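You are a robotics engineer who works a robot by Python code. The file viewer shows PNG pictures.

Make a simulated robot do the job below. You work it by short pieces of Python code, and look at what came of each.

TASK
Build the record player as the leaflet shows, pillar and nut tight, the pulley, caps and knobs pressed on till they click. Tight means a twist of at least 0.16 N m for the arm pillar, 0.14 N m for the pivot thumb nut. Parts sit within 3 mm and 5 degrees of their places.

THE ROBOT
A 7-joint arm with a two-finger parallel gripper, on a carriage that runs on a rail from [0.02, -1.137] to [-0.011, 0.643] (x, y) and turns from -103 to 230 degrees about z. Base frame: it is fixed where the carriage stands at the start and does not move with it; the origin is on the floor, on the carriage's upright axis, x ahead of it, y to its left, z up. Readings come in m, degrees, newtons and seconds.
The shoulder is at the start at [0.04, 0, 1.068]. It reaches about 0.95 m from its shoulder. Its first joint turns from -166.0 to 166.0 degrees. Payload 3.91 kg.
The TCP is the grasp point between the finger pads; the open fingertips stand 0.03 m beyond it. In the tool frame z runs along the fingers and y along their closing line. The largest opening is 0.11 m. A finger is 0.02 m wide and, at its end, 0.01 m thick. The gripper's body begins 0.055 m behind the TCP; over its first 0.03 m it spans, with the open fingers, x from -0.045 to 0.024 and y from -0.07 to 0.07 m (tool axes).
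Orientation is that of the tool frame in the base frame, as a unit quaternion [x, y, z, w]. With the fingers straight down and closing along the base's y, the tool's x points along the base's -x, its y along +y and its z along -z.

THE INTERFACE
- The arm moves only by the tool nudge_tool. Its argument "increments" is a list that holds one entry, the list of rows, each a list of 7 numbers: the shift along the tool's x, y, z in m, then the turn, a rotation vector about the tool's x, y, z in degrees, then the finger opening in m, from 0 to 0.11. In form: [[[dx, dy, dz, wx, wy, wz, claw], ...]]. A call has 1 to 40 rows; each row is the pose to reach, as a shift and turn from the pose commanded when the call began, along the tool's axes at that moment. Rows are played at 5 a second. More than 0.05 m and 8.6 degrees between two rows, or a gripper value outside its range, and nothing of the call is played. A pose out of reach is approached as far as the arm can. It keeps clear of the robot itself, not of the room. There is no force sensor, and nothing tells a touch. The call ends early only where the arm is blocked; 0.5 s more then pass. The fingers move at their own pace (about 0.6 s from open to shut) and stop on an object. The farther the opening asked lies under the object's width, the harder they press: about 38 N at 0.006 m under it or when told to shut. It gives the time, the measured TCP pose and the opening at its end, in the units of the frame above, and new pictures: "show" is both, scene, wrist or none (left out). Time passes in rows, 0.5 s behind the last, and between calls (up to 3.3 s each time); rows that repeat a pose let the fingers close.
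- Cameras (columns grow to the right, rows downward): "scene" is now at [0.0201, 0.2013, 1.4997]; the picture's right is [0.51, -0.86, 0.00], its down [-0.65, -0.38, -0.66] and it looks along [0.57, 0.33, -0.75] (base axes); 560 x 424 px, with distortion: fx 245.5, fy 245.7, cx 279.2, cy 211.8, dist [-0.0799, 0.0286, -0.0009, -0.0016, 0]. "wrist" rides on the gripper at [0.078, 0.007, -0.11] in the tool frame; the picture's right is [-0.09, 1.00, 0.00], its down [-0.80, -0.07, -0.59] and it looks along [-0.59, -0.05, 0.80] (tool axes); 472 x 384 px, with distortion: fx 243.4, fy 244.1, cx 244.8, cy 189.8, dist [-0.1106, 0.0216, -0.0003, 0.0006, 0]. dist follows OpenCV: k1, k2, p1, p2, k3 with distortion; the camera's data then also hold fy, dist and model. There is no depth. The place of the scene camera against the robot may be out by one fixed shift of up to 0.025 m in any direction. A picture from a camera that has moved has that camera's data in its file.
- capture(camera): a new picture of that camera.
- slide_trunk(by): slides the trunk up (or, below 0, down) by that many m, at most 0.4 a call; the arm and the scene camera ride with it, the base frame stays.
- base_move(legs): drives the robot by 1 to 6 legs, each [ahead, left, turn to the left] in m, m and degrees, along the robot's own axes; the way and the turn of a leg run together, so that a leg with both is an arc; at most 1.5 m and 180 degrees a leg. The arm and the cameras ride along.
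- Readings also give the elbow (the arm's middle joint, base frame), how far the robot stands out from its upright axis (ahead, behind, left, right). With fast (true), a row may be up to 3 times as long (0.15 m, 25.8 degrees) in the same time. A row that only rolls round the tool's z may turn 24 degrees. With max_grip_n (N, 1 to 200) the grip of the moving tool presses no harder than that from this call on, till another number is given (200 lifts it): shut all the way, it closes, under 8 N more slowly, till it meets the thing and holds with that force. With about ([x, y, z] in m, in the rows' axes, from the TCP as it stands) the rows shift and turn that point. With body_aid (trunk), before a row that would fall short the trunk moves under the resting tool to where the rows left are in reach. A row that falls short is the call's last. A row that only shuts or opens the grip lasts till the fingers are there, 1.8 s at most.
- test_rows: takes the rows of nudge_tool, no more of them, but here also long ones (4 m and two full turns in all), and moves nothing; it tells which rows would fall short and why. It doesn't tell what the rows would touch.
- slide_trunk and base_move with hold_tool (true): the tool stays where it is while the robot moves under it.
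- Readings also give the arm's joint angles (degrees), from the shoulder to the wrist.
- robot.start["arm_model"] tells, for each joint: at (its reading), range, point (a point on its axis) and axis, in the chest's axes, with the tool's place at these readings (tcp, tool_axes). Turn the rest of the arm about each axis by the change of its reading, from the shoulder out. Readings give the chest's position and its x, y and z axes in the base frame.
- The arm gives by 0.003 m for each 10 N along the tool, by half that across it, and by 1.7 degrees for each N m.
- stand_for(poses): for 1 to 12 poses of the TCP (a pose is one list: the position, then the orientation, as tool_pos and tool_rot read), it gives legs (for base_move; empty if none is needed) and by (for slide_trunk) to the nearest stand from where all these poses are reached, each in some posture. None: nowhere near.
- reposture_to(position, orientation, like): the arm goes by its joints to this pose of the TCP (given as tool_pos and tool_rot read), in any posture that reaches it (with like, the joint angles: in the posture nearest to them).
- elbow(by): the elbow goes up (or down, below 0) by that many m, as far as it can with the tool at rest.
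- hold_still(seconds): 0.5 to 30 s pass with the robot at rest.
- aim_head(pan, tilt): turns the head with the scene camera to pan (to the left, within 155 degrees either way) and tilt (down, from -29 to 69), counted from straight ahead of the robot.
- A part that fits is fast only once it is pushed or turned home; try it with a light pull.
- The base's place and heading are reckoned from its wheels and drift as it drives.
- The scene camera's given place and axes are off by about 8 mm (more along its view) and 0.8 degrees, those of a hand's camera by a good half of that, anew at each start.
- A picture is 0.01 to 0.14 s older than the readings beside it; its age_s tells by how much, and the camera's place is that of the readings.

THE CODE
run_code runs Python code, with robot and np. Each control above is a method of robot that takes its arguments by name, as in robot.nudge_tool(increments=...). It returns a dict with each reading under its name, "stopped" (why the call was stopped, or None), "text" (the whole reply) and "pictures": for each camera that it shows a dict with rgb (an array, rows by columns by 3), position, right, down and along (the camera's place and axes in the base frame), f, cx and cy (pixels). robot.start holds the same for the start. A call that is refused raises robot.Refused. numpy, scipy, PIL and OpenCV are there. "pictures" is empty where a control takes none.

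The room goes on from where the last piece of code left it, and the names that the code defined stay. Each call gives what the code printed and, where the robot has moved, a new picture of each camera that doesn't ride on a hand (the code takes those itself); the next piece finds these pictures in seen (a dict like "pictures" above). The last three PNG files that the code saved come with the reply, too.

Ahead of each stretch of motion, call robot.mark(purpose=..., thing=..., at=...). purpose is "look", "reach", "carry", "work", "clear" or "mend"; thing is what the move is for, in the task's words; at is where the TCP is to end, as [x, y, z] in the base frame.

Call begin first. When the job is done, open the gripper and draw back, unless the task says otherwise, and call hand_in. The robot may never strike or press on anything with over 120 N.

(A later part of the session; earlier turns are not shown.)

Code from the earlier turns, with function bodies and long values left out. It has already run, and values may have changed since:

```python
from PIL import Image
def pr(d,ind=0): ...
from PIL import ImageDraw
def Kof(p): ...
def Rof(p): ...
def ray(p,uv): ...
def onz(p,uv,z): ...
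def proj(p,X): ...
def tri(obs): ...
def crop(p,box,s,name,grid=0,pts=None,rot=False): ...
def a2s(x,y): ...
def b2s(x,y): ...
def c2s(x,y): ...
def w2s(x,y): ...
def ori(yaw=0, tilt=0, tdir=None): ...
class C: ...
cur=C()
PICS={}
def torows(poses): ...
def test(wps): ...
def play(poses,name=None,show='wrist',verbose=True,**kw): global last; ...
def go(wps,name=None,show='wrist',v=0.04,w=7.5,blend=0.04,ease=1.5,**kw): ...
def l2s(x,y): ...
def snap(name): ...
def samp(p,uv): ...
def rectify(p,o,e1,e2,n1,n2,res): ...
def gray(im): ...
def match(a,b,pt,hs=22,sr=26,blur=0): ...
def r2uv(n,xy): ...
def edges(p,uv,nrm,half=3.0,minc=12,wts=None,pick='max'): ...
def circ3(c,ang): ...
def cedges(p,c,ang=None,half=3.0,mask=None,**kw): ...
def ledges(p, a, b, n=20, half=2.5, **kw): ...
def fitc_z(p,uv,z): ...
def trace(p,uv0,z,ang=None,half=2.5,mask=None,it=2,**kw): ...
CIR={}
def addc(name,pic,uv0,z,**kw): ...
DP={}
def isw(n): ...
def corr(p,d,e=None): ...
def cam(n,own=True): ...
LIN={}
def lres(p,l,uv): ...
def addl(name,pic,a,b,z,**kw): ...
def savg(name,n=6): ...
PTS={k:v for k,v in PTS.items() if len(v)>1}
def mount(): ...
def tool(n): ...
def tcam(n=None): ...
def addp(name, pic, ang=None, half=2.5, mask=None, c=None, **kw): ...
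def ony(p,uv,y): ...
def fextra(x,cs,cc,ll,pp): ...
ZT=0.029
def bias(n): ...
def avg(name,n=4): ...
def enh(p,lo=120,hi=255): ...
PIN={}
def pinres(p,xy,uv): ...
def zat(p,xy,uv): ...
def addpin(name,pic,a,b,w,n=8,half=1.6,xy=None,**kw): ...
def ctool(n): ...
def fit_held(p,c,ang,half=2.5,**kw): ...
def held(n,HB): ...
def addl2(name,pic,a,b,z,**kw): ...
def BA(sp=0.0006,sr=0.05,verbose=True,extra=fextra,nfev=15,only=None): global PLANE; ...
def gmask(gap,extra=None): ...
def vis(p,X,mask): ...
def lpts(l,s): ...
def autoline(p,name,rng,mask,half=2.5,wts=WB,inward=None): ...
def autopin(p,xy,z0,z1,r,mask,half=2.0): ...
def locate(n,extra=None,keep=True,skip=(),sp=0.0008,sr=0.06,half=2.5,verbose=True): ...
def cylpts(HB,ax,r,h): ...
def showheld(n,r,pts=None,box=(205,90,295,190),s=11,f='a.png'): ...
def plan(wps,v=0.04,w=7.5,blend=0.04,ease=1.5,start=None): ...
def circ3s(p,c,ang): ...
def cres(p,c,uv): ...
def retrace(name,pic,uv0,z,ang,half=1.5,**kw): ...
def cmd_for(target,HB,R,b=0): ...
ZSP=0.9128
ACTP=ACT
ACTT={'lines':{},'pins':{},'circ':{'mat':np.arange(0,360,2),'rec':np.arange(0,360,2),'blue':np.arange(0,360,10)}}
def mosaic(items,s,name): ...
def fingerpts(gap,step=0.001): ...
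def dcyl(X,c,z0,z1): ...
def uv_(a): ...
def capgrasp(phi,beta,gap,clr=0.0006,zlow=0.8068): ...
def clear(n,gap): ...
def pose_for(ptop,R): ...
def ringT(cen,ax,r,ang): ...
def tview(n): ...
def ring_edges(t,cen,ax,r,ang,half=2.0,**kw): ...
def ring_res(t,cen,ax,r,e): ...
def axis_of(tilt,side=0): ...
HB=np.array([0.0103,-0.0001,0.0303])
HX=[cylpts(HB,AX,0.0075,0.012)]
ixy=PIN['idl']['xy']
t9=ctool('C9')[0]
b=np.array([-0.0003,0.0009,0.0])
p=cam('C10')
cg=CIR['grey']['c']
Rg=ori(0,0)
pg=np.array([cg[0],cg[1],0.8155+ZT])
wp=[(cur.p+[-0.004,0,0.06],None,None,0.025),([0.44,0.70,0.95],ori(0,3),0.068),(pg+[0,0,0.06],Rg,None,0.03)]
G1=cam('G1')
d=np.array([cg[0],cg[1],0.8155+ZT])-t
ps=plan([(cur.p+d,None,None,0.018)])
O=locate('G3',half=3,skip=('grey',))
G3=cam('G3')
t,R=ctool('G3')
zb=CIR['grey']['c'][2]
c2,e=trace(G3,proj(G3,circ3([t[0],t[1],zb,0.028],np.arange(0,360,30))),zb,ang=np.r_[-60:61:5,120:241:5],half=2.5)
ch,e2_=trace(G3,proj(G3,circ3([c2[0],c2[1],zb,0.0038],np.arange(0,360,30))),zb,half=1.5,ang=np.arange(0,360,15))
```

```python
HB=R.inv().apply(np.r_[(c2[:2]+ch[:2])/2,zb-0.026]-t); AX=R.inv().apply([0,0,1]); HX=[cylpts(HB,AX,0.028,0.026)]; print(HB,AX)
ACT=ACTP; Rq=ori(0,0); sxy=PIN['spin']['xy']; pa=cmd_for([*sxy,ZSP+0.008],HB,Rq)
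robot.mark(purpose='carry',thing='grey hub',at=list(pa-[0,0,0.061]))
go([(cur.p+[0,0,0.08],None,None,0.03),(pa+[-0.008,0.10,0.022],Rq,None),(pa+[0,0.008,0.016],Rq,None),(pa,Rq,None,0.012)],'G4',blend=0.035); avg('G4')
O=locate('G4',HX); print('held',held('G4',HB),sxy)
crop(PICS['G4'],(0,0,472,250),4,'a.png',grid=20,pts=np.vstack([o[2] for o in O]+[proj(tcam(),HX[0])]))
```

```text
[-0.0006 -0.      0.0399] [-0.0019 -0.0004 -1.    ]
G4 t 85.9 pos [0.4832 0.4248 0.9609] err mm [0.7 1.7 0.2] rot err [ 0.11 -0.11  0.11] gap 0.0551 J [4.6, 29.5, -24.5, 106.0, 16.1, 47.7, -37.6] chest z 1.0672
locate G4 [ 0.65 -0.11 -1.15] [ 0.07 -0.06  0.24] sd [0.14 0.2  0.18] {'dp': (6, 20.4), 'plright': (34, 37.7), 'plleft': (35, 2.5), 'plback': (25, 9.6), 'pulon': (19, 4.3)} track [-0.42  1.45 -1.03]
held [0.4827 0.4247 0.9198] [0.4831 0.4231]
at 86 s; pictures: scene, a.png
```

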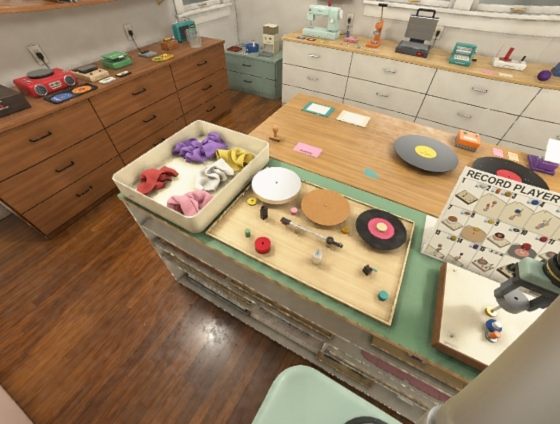

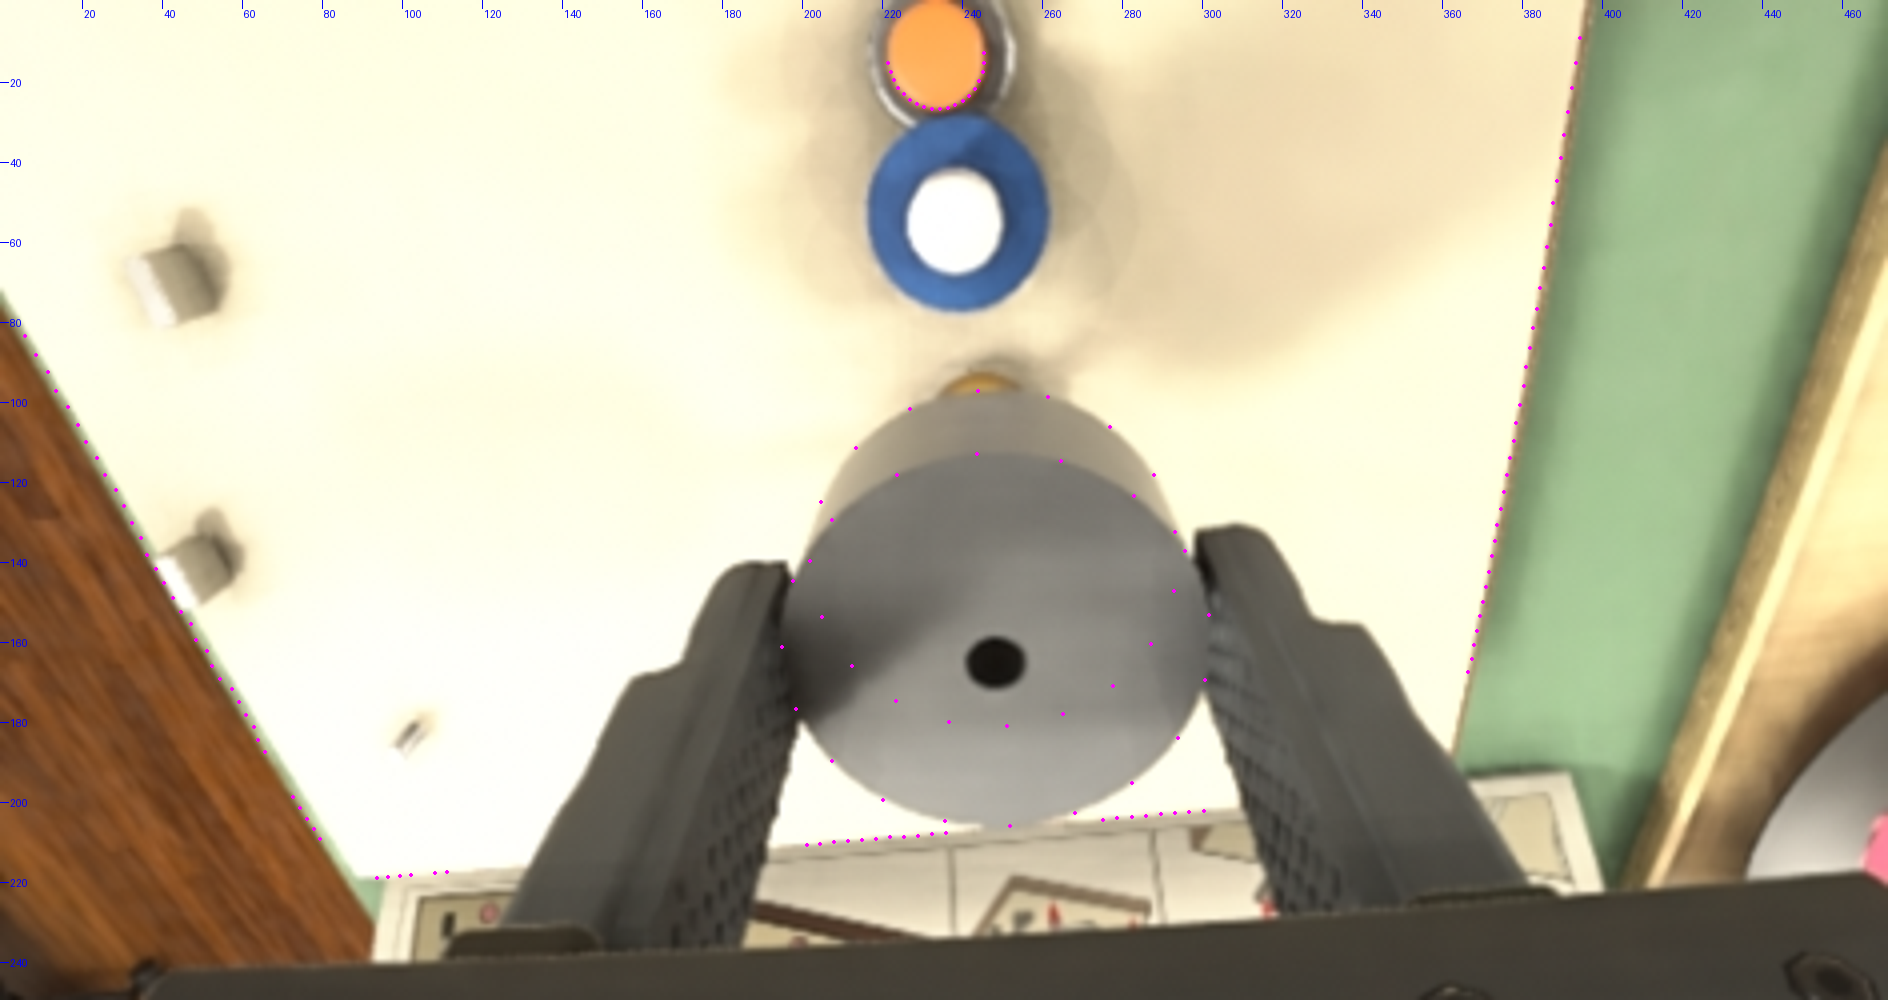

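```python
for k in LIN: LIN[k]['obs'].pop('G4',None)
CIR['pulon']['obs'].pop('G4',None); DP['G4']=np.zeros(6)
O=locate('G4',HX,skip=('plright',)); h=held('G4',HB); print('held',h,sxy)
c=addp('capon','G4',ang=np.arange(0,360,10),c=[*ixy,0.8815,0.0075],half=2); c=addp('idlon','G4',ang=np.arange(-110,111,8),c=[*ixy,0.8693,0.016],half=2)
```

```text
locate G4 [ 0.58 -0.3  -0.3 ] [-0.06 -0.04  0.  ] sd [0.13 0.16 0.24] {'dp': (6, 2.2), 'plleft': (35, 0.7), 'plback': (24, 1.2), 'pulon': (19, 4.4)} track [-0.48  1.33 -0.18]
held [0.4826 0.4245 0.9206] [0.4831 0.4231]
capon G4 [0.4379 0.4218 0.8815 0.0078] d mm [-0.6 -0.   0.   0.3] 32 0.14
idlon G4 [0.4386 0.422  0.8693 0.0158] d mm [ 0.   0.2  0.  -0.2] 28 0.09
at 86 s; pictures: none, as the robot has not moved
```

```python
ACT['circ']['capon']=np.arange(-100,101,10); CIR['capon']['c'][:2]=[0.4382,0.4218]
d=np.r_[sxy+[0.0002,0],ZSP-0.005]-h
go([(cur.p+[d[0],d[1],-0.004],None,None,0.004),(cur.p+d,None,None,0.003)],'G5',blend=0.001); avg('G5')
O=locate('G5',HX,skip=('plright',)); h=held('G5',HB); print('held',h,sxy)
```

```text
G5 t 87.4 pos [0.4818 0.4224 0.9476] err mm [-1.3  0.6 -0.3] rot err [ 0.11 -0.23  0.11] gap 0.0551 J [5.3, 30.9, -23.9, 106.3, 16.8, 46.2, -38.4] chest z 1.0671
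locate G5 [ 0.64 -0.47  0.81] [-0.02  0.01 -0.02] sd [0.09 0.12 0.21] {'dp': (6, 2.2), 'plleft': (36, 0.6), 'plback': (29, 1.1), 'pulon': (18, 9.4), 'capon': (21, 11.4)} track [-0.42  0.77 -0.41]
held [0.4833 0.4226 0.9076] [0.4831 0.4231]
at 87 s; pictures: scene
```

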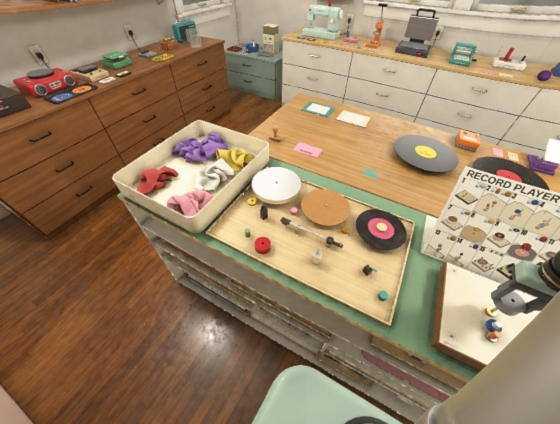

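```python
d=np.r_[sxy+[0.0003,0]-h[:2],0.8648-h[2]]
go([(cur.p+d*[1,1,0.15],None,None,0.005),(cur.p+d*[1,1,0.8],None,None,0.012),(cur.p+d,None,None,0.004)],'G6',blend=0); avg('G6')
O=locate('G6',HX,skip=('plright',),keep=False); h=held('G6',HB); print('held',h,sxy)
crop(PICS['G6'],(170,0,330,220),5,'a.png',grid=20)
```

```text
G6 t 89.5 pos [0.4824 0.424  0.9048] err mm [-0.8  1.7 -0.3] rot err [ 0.11 -0.11  0.11] gap 0.0551 J [6.9, 35.0, -21.7, 107.5, 18.9, 40.9, -40.0] chest z 1.0671
locate G6 [-1.19 -0.54  1.  ] [-0.09  0.02 -0.07] sd [0.08 0.12 0.34] {'dp': (6, 7.8), 'plleft': (34, 1.2), 'pulon': (12, 8.4), 'capon': (21, 13.2)} track [-0.73  1.2  -0.13]
held [0.4831 0.4235 0.8651] [0.4831 0.4231]
at 89 s; pictures: scene, a.png
```

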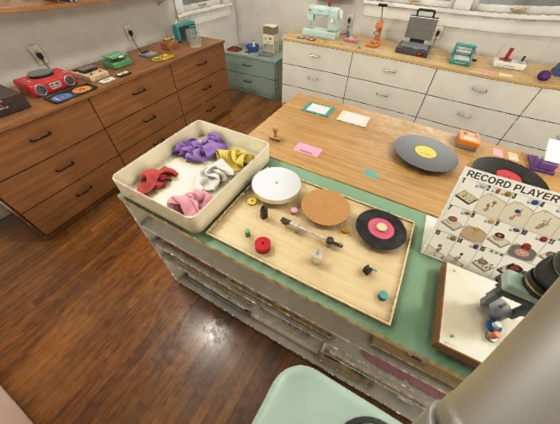

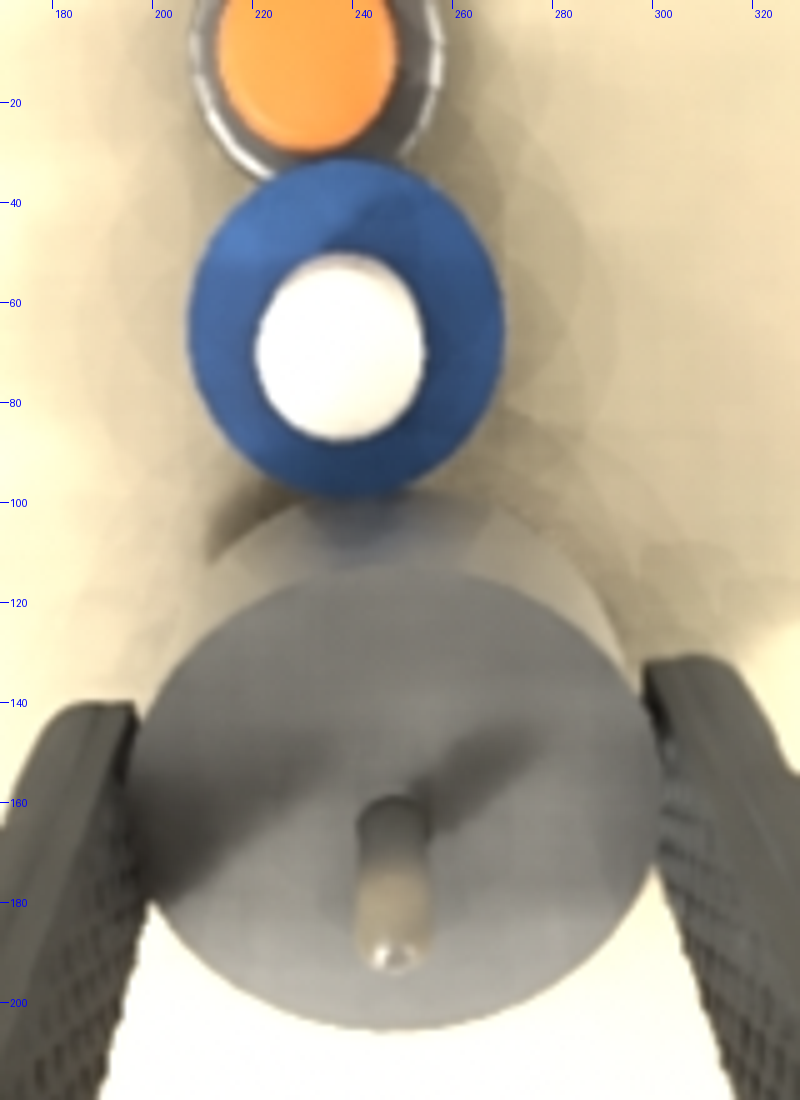

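```python
go([(cur.p+[0,-0.0002,0.8578-h[2]],None,None,0.003)],'G7',blend=0); avg('G7')
O=locate('G7',HX,skip=('plright',),keep=False); h=held('G7',HB); print('held',h,sxy)
G7=cam('G7'); crop(G7,(210,140,290,215),12,'a.png',grid=10)
# platter side and surroundings from the earlier pictures
crop(PICS['C2'],(225,105,472,235),7,'b.png',grid=20)
crop(PICS['P1'],(280,20,472,230),6,'c.png',grid=20)
```

```text
G7 t 90.3 pos [0.4822 0.4233 0.899 ] err mm [-1.   1.2  1.2] rot err [ 0.11 -0.23  0.11] gap 0.0551 J [7.2, 35.6, -21.3, 107.6, 19.3, 40.2, -40.2] chest z 1.0672
locate G7 [-0.4  -0.02  1.97] [-0.14  0.03 -0.03] sd [0.07 0.11 0.38] {'dp': (6, 11.9), 'plleft': (36, 1.2), 'pulon': (17, 20.1), 'capon': (21, 12.8)} track [-0.59  1.28  1.44]
held [0.4833 0.4233 0.8594] [0.4831 0.4231]
at 90 s; pictures: scene, a.png, b.png, c.png
```

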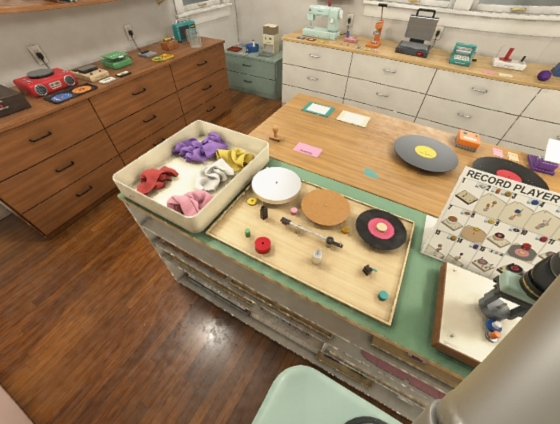

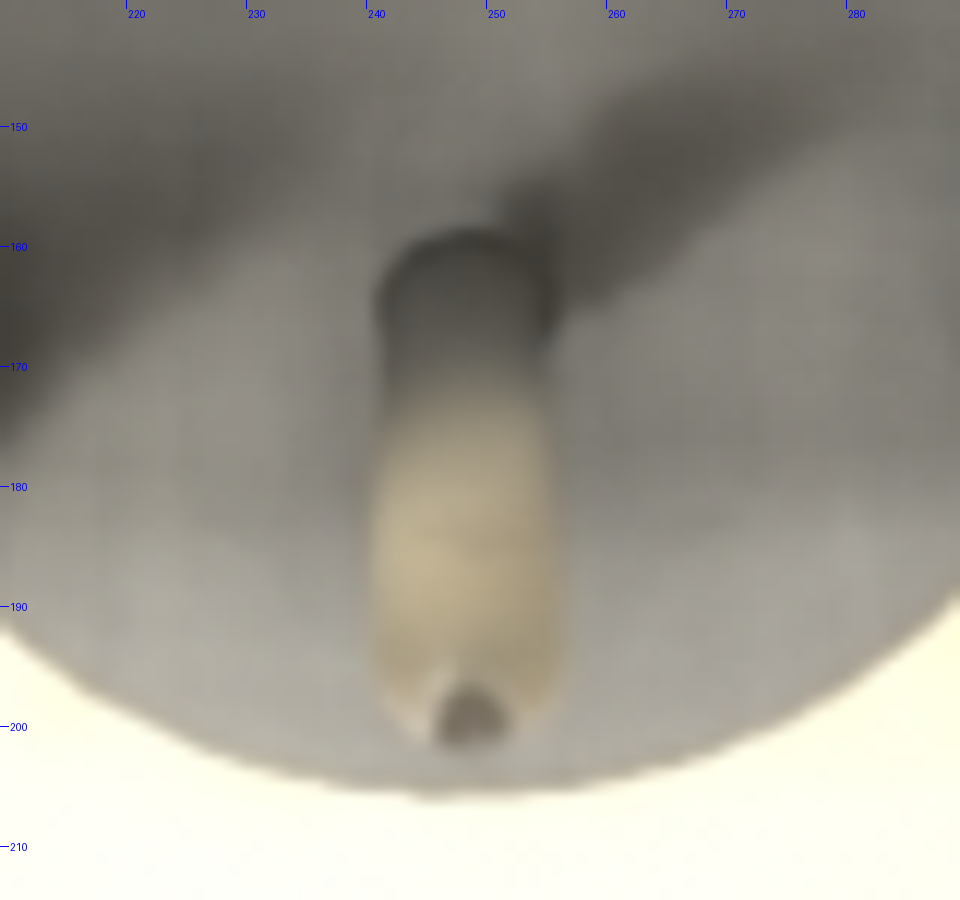

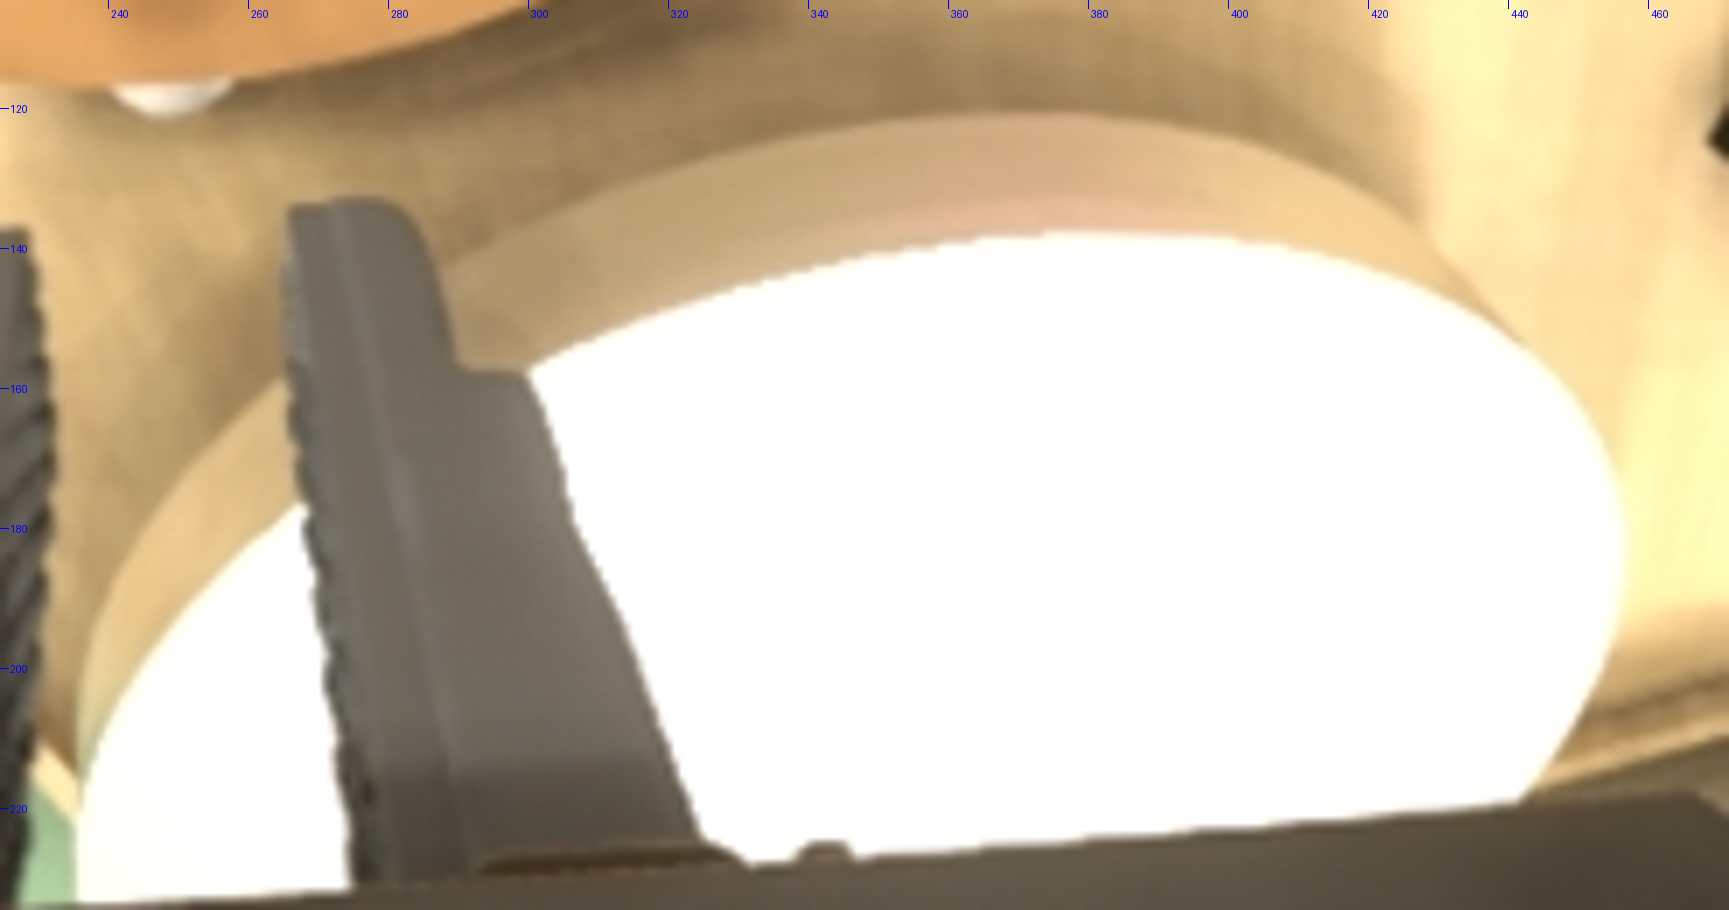

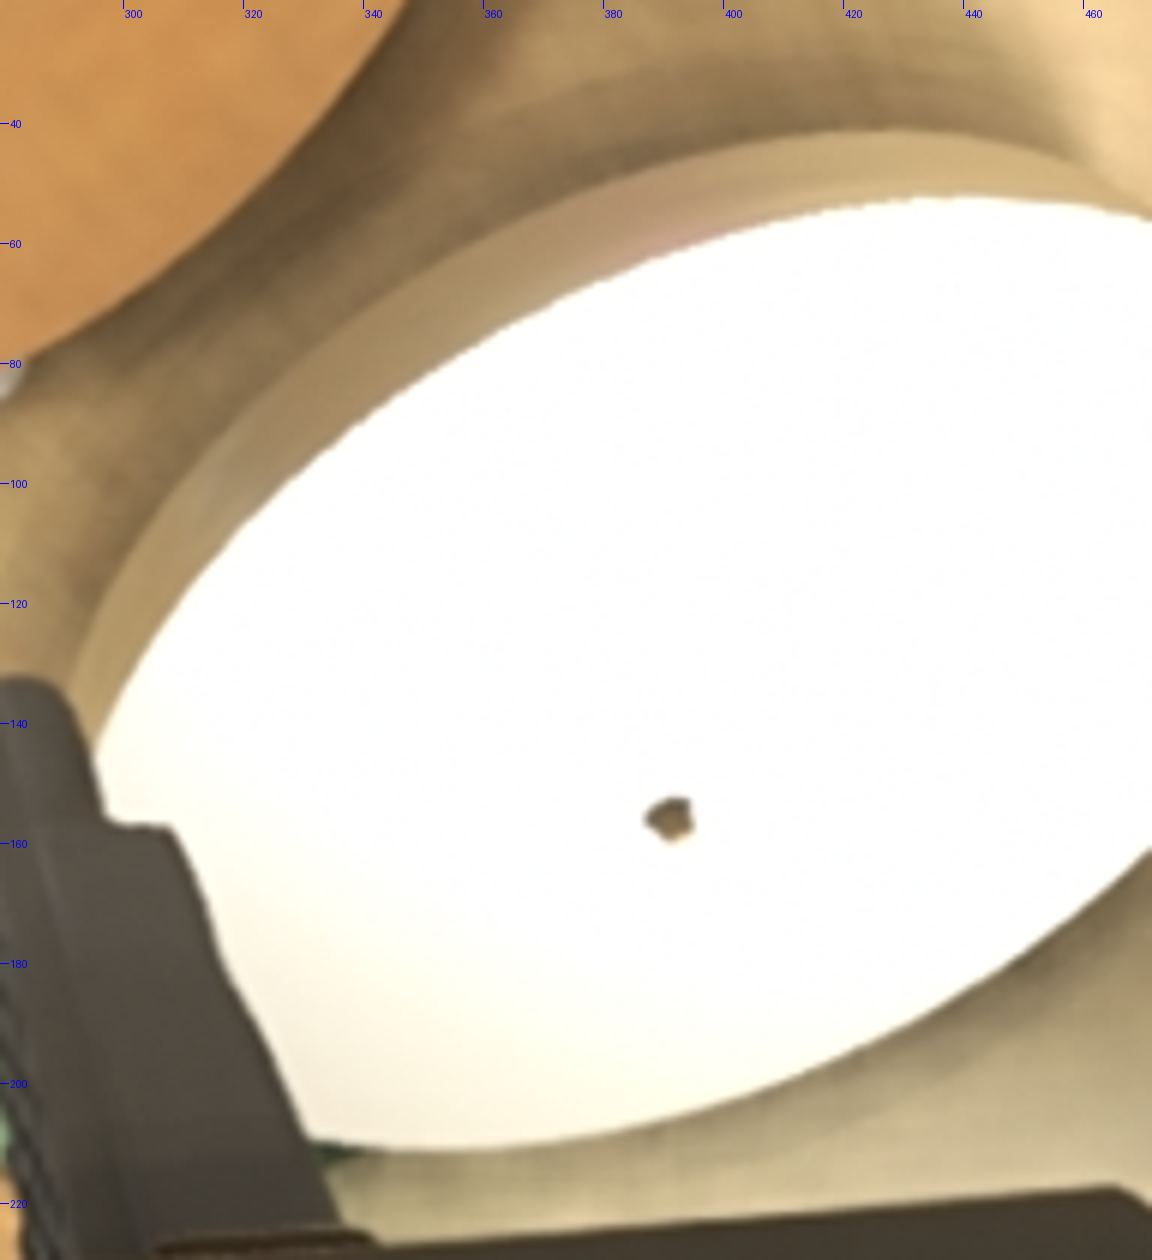

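```python
tc=tcam()
def onx(p,uv,x): d=ray(p,uv)[0]; return p['position']+d*(x-p['position'][0])/d[0]
print('rail corners',onx(tc,(42,242.5),0.024),onx(tc,(466,217),0.024),onx(tc,(31,249),0.024))
def wire(p,t,R,segs,box,s,name):
    im=Image.fromarray(p['rgb']).crop(box); im=im.resize((im.width*s,im.height*s),Image.BICUBIC); d=ImageDraw.Draw(im)
    for S,col in segs:
        uv=(proj(p,R.apply(S)+t)-box[:2]+.5)*s; d.line([tuple(x) for x in uv],fill=col,width=1)
    im.save(name)
def boxsegs(x0,x1,y0,y1,z0,z1,col):
    o=[]
    for z in(z0,z1): o.append((np.array([[x0,y0,z],[x1,y0,z],[x1,y1,z],[x0,y1,z],[x0,y0,z]]),col))
    for x in(x0,x1):
        for y in(y0,y1): o.append((np.array([[x,y,z0],[x,y,z1]]),col))
    return o
def ringsegs(r,z,col): a=np.radians(np.arange(0,361,15)); return [(np.c_[r*np.cos(a),r*np.sin(a),np.full(len(a),z)],col)]
t,R=ctool('W1')
segs=boxsegs(-0.024,0.024,-0.062,0.062,-0.055,-0.075,(255,0,0))+boxsegs(-0.045,0.03,-0.065,0.065,-0.075,-0.11,(0,0,255))+ringsegs(0.045,-0.135,(255,255,0))+ringsegs(0.05,-0.205,(255,0,255))+boxsegs(-0.01,0.01,0.055,0.066,0.029,-0.055,(0,255,255))+boxsegs(-0.01,0.01,-0.055,-0.066,0.029,-0.055,(0,255,255))
wire(cam('S1'),t,R,segs,(370,115,510,265),9,'a.png')
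crop(PICS['S1'],(370,115,510,265),9,'b.png')
```

```text
rail corners [ 0.024  -0.0526 -0.0576] [ 0.024   0.0528 -0.0576] [ 0.024  -0.0544 -0.0598]
at 90 s; pictures: a.png, b.png
```

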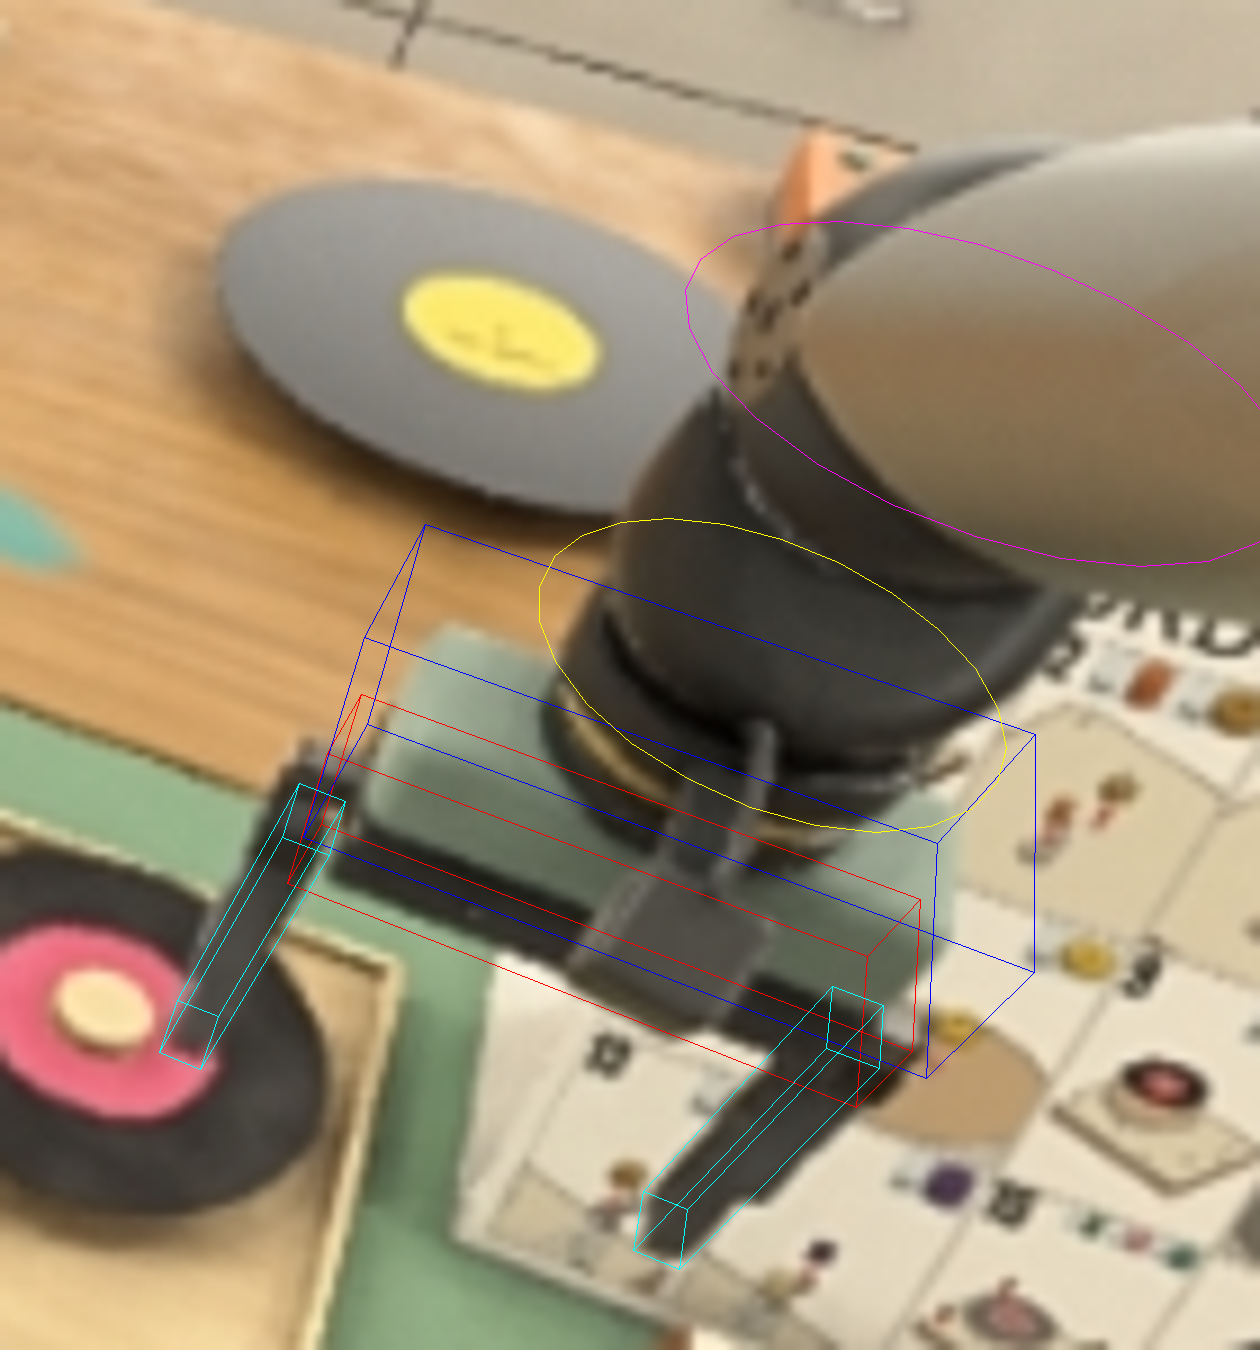

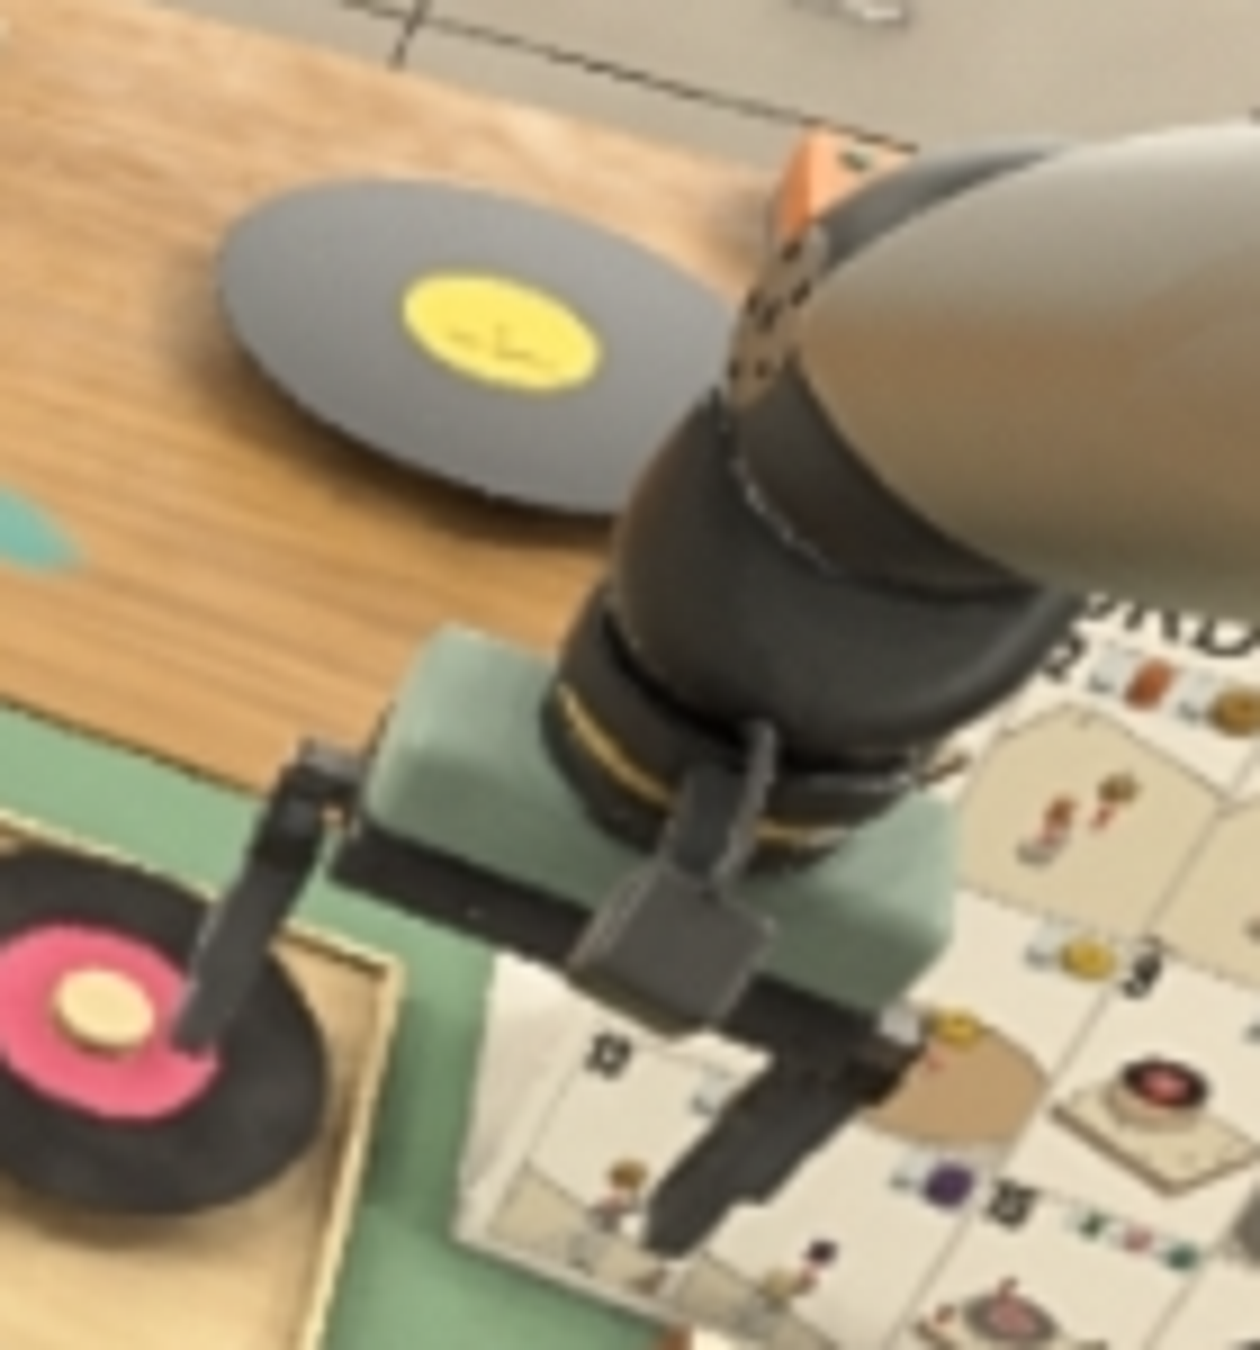

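```python
robot.mark(purpose='clear',thing='grey hub',at=list(cur.p+[0,0,0.07]))
play([(cur.p+[0,0,0.001],cur.R,0.072)],show='none',verbose=False)
robot.mark(purpose='reach',thing='platter',at=[0.52,1.17,0.86])
wp=[(cur.p+[0,0,0.08],None,None,0.025),([0.475,0.75,0.985],ori(0,0),None),([0.472,1.175,0.975],ori(0,0),None)]
test(wp[2:])
go(wp,'Q1',blend=0.03,v=0.045); avg('Q1')
ACTT['circ']={'mat':np.arange(0,360,2),'platter':np.arange(0,360,2),'pink':np.arange(0,360,10)}; ACT=ACTT; O=locate('Q1',half=3)
crop(PICS['Q1'],(0,0,472,250),4,'a.png',grid=20,pts=np.vstack([o[2] for o in O]))
```

```text
every row is in reach
Q1 t 95.8 pos [0.4707 1.1742 0.9756] err mm [-1.3 -0.8  0.6] rot err [ 0.   -0.11  0.11] gap 0.0721 J [-56.1, 59.5, -12.6, 45.0, 11.0, 76.4, 46.6] chest z 1.0679
locate Q1 [-0.5  -0.85 -0.21] [-0.03  0.    0.04] sd [0.27 0.33 0.43] {'dp': (6, 2.3), 'mat': (55, 5.3), 'platter': (43, 1.3)} track [-0.81 -0.48 -0.58]
at 96 s; pictures: scene, a.png
```

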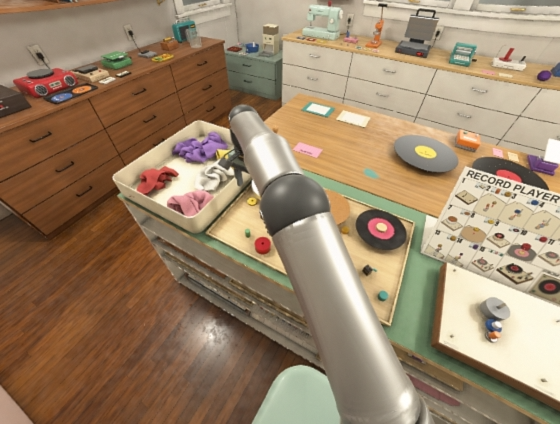

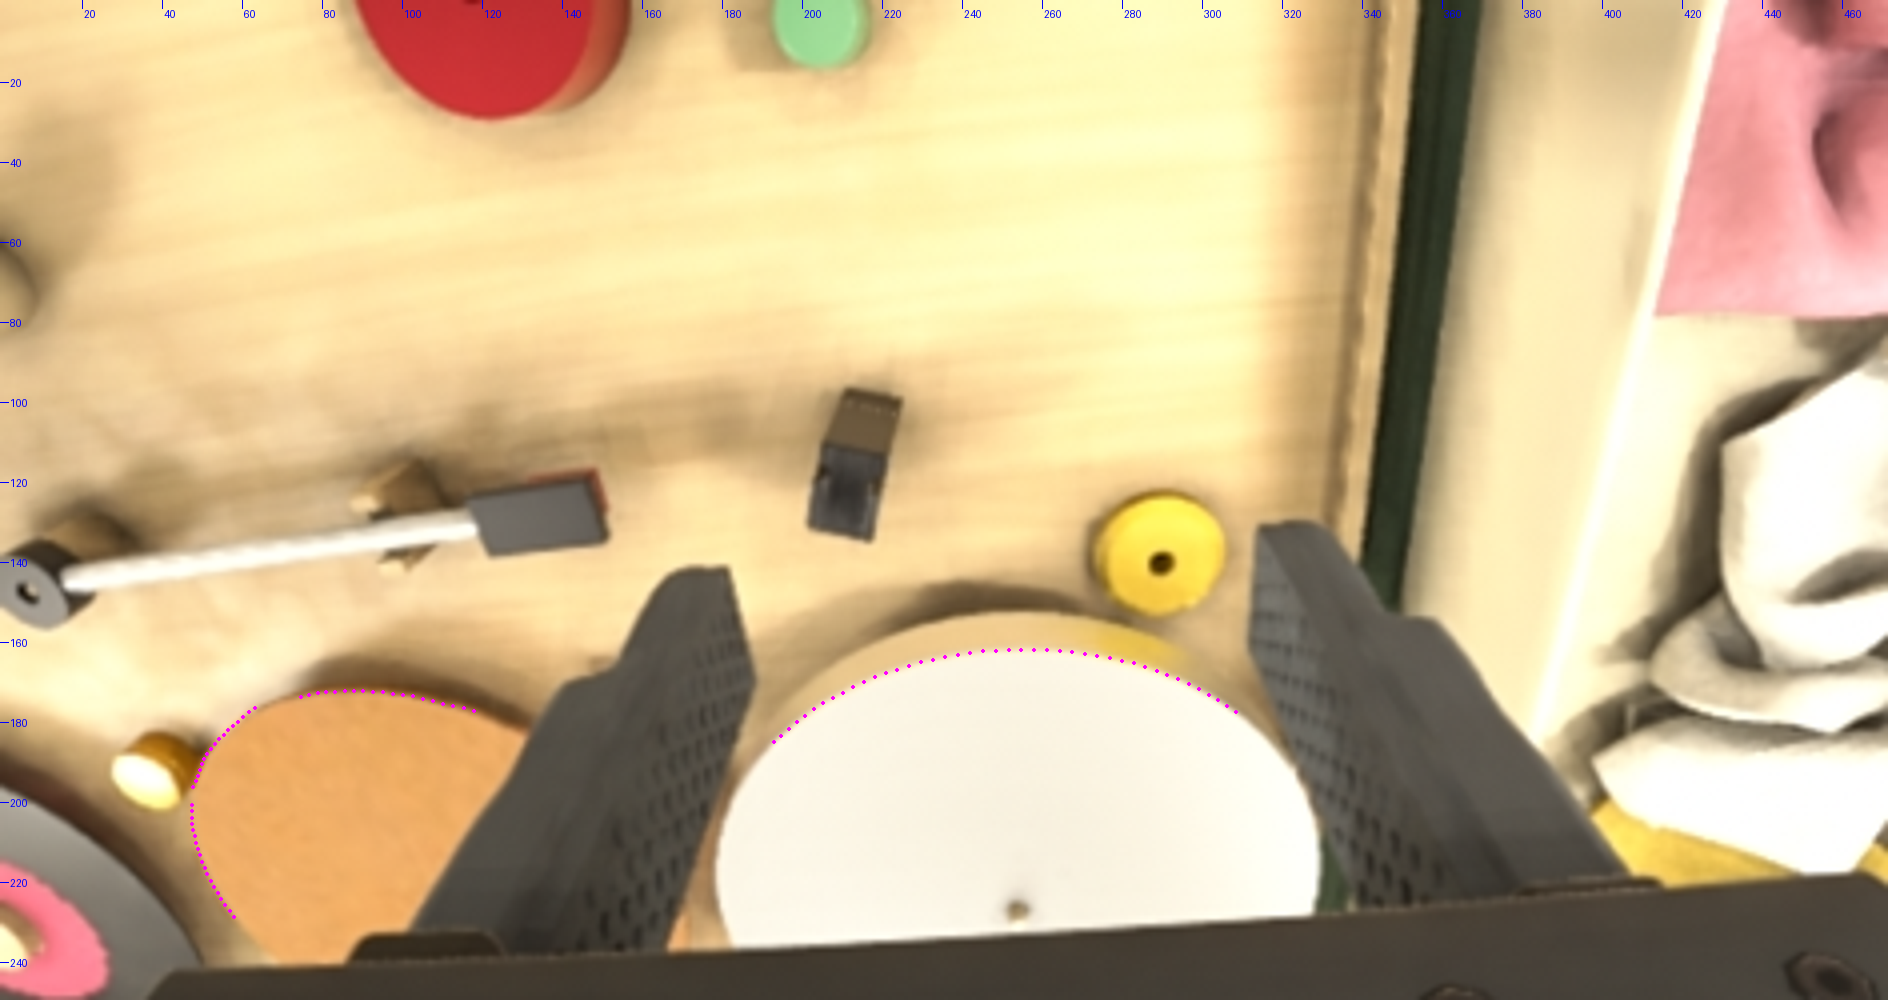

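```python
Q1=cam('Q1'); T1=cam('T1'); S1b=cam('S1b'); C1=cam('C1'); G1=cam('G1'); W1c=cam('W1')
crop(Q1,(190,85,240,145),14,'a.png',grid=5); crop(Q1,(0,105,165,165),10,'b.png',grid=10); crop(T1,(370,60,472,170),9,'c.png',grid=10)
print('rest base',onz(Q1,[(210.7,96.3),(224.8,99)],0.8054))
addp('adapter','Q1',ang=np.arange(0,360,10),c=fitc_z(Q1,[(274.5,140),(290,125),(305.3,137),(289,153)],0.8134),half=1.5)
addp('adapter','S1b',ang=np.arange(0,360,20),half=1.5)
addp('red','Q1',ang=np.arange(0,360,5),c=fitc_z(Q1,[(89,2),(105,24),(122,29),(140,21)],0.832),half=1.5)
addp('red','S1b',ang=np.arange(0,360,15),half=2)
addp('green','Q1',ang=np.arange(0,360,10),c=fitc_z(Q1,[(192.5,5),(204,16.5),(215,6),(197,14)],0.835),half=1.5)
addp('green','S1b',ang=np.arange(0,360,30),half=1.5)
PTS['redhole']={'Q1':(117,-1.5),'S1b':(262.2,242.6)}; print(tri([(Q1,PTS['redhole']['Q1']),(S1b,PTS['redhole']['S1b'])])); PTS.pop('redhole')
print('green',tri([(Q1,(204,5)),(S1b,(246.9,230.3))]))
for z in (0.88,0.90,0.92): print('basket rim',z,onz(Q1,[(428,2),(383,182)],z).ravel(),onz(S1b,[(194,214.5),(267.5,143)],z).ravel())
print('tray left',onz(Q1,[(348,2),(333,130)],0.812).ravel(),'basket foot',onz(Q1,[(368,2),(350,150)],0.802).ravel())
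```

```text
rest base [[0.4756 1.1351 0.8054]
 [0.4798 1.1498 0.8054]]
adapter Q1 [0.5282 1.2194 0.8134 0.0179] d mm [-0.9  0.   0.   0.3] 30 0.35
adapter S1b [0.5274 1.2199 0.8134 0.0174] d mm [-0.8  0.5  0.  -0.5] 14 0.24
red Q1 [0.3774 1.075  0.832  0.0256] d mm [-0.1  0.3  0.   0.2] 32 0.07
red S1b [0.3765 1.0745 0.832  0.0262] d mm [-1.  -0.5  0.   0.5] 19 0.12
green Q1 [0.3936 1.1455 0.835  0.0087] d mm [ 0.6  0.1  0.  -0.5] 16 0.16
green S1b [0.3926 1.1441 0.835  0.0086] d mm [-1.  -1.4  0.  -0.2] 9 0.07
(array([0.3793, 1.075 , 0.8321]), [array([ 0.5, -1.2]), array([ 0.3, -0.1])])
green (array([0.3936, 1.1453, 0.8328]), [array([ 0.1, -0.1]), array([ 0., -0.])])
basket rim 0.88 [0.4018 1.3006 0.88   0.5486 1.3024 0.88  ] [0.3317 1.3079 0.88   0.8013 1.3146 0.88  ]
basket rim 0.9 [0.4023 1.2878 0.9    0.5337 1.2894 0.9   ] [0.3215 1.2919 0.9    0.7759 1.2984 0.9   ]
basket rim 0.92 [0.4027 1.2749 0.92   0.5187 1.2763 0.92  ] [0.3114 1.2758 0.92   0.7504 1.2821 0.92  ]
tray left [0.3987 1.2698 0.812  0.5214 1.2687 0.812 ] basket foot [0.3989 1.2923 0.802  0.554  1.2972 0.802 ]
at 96 s; pictures: a.png, b.png, c.png
```

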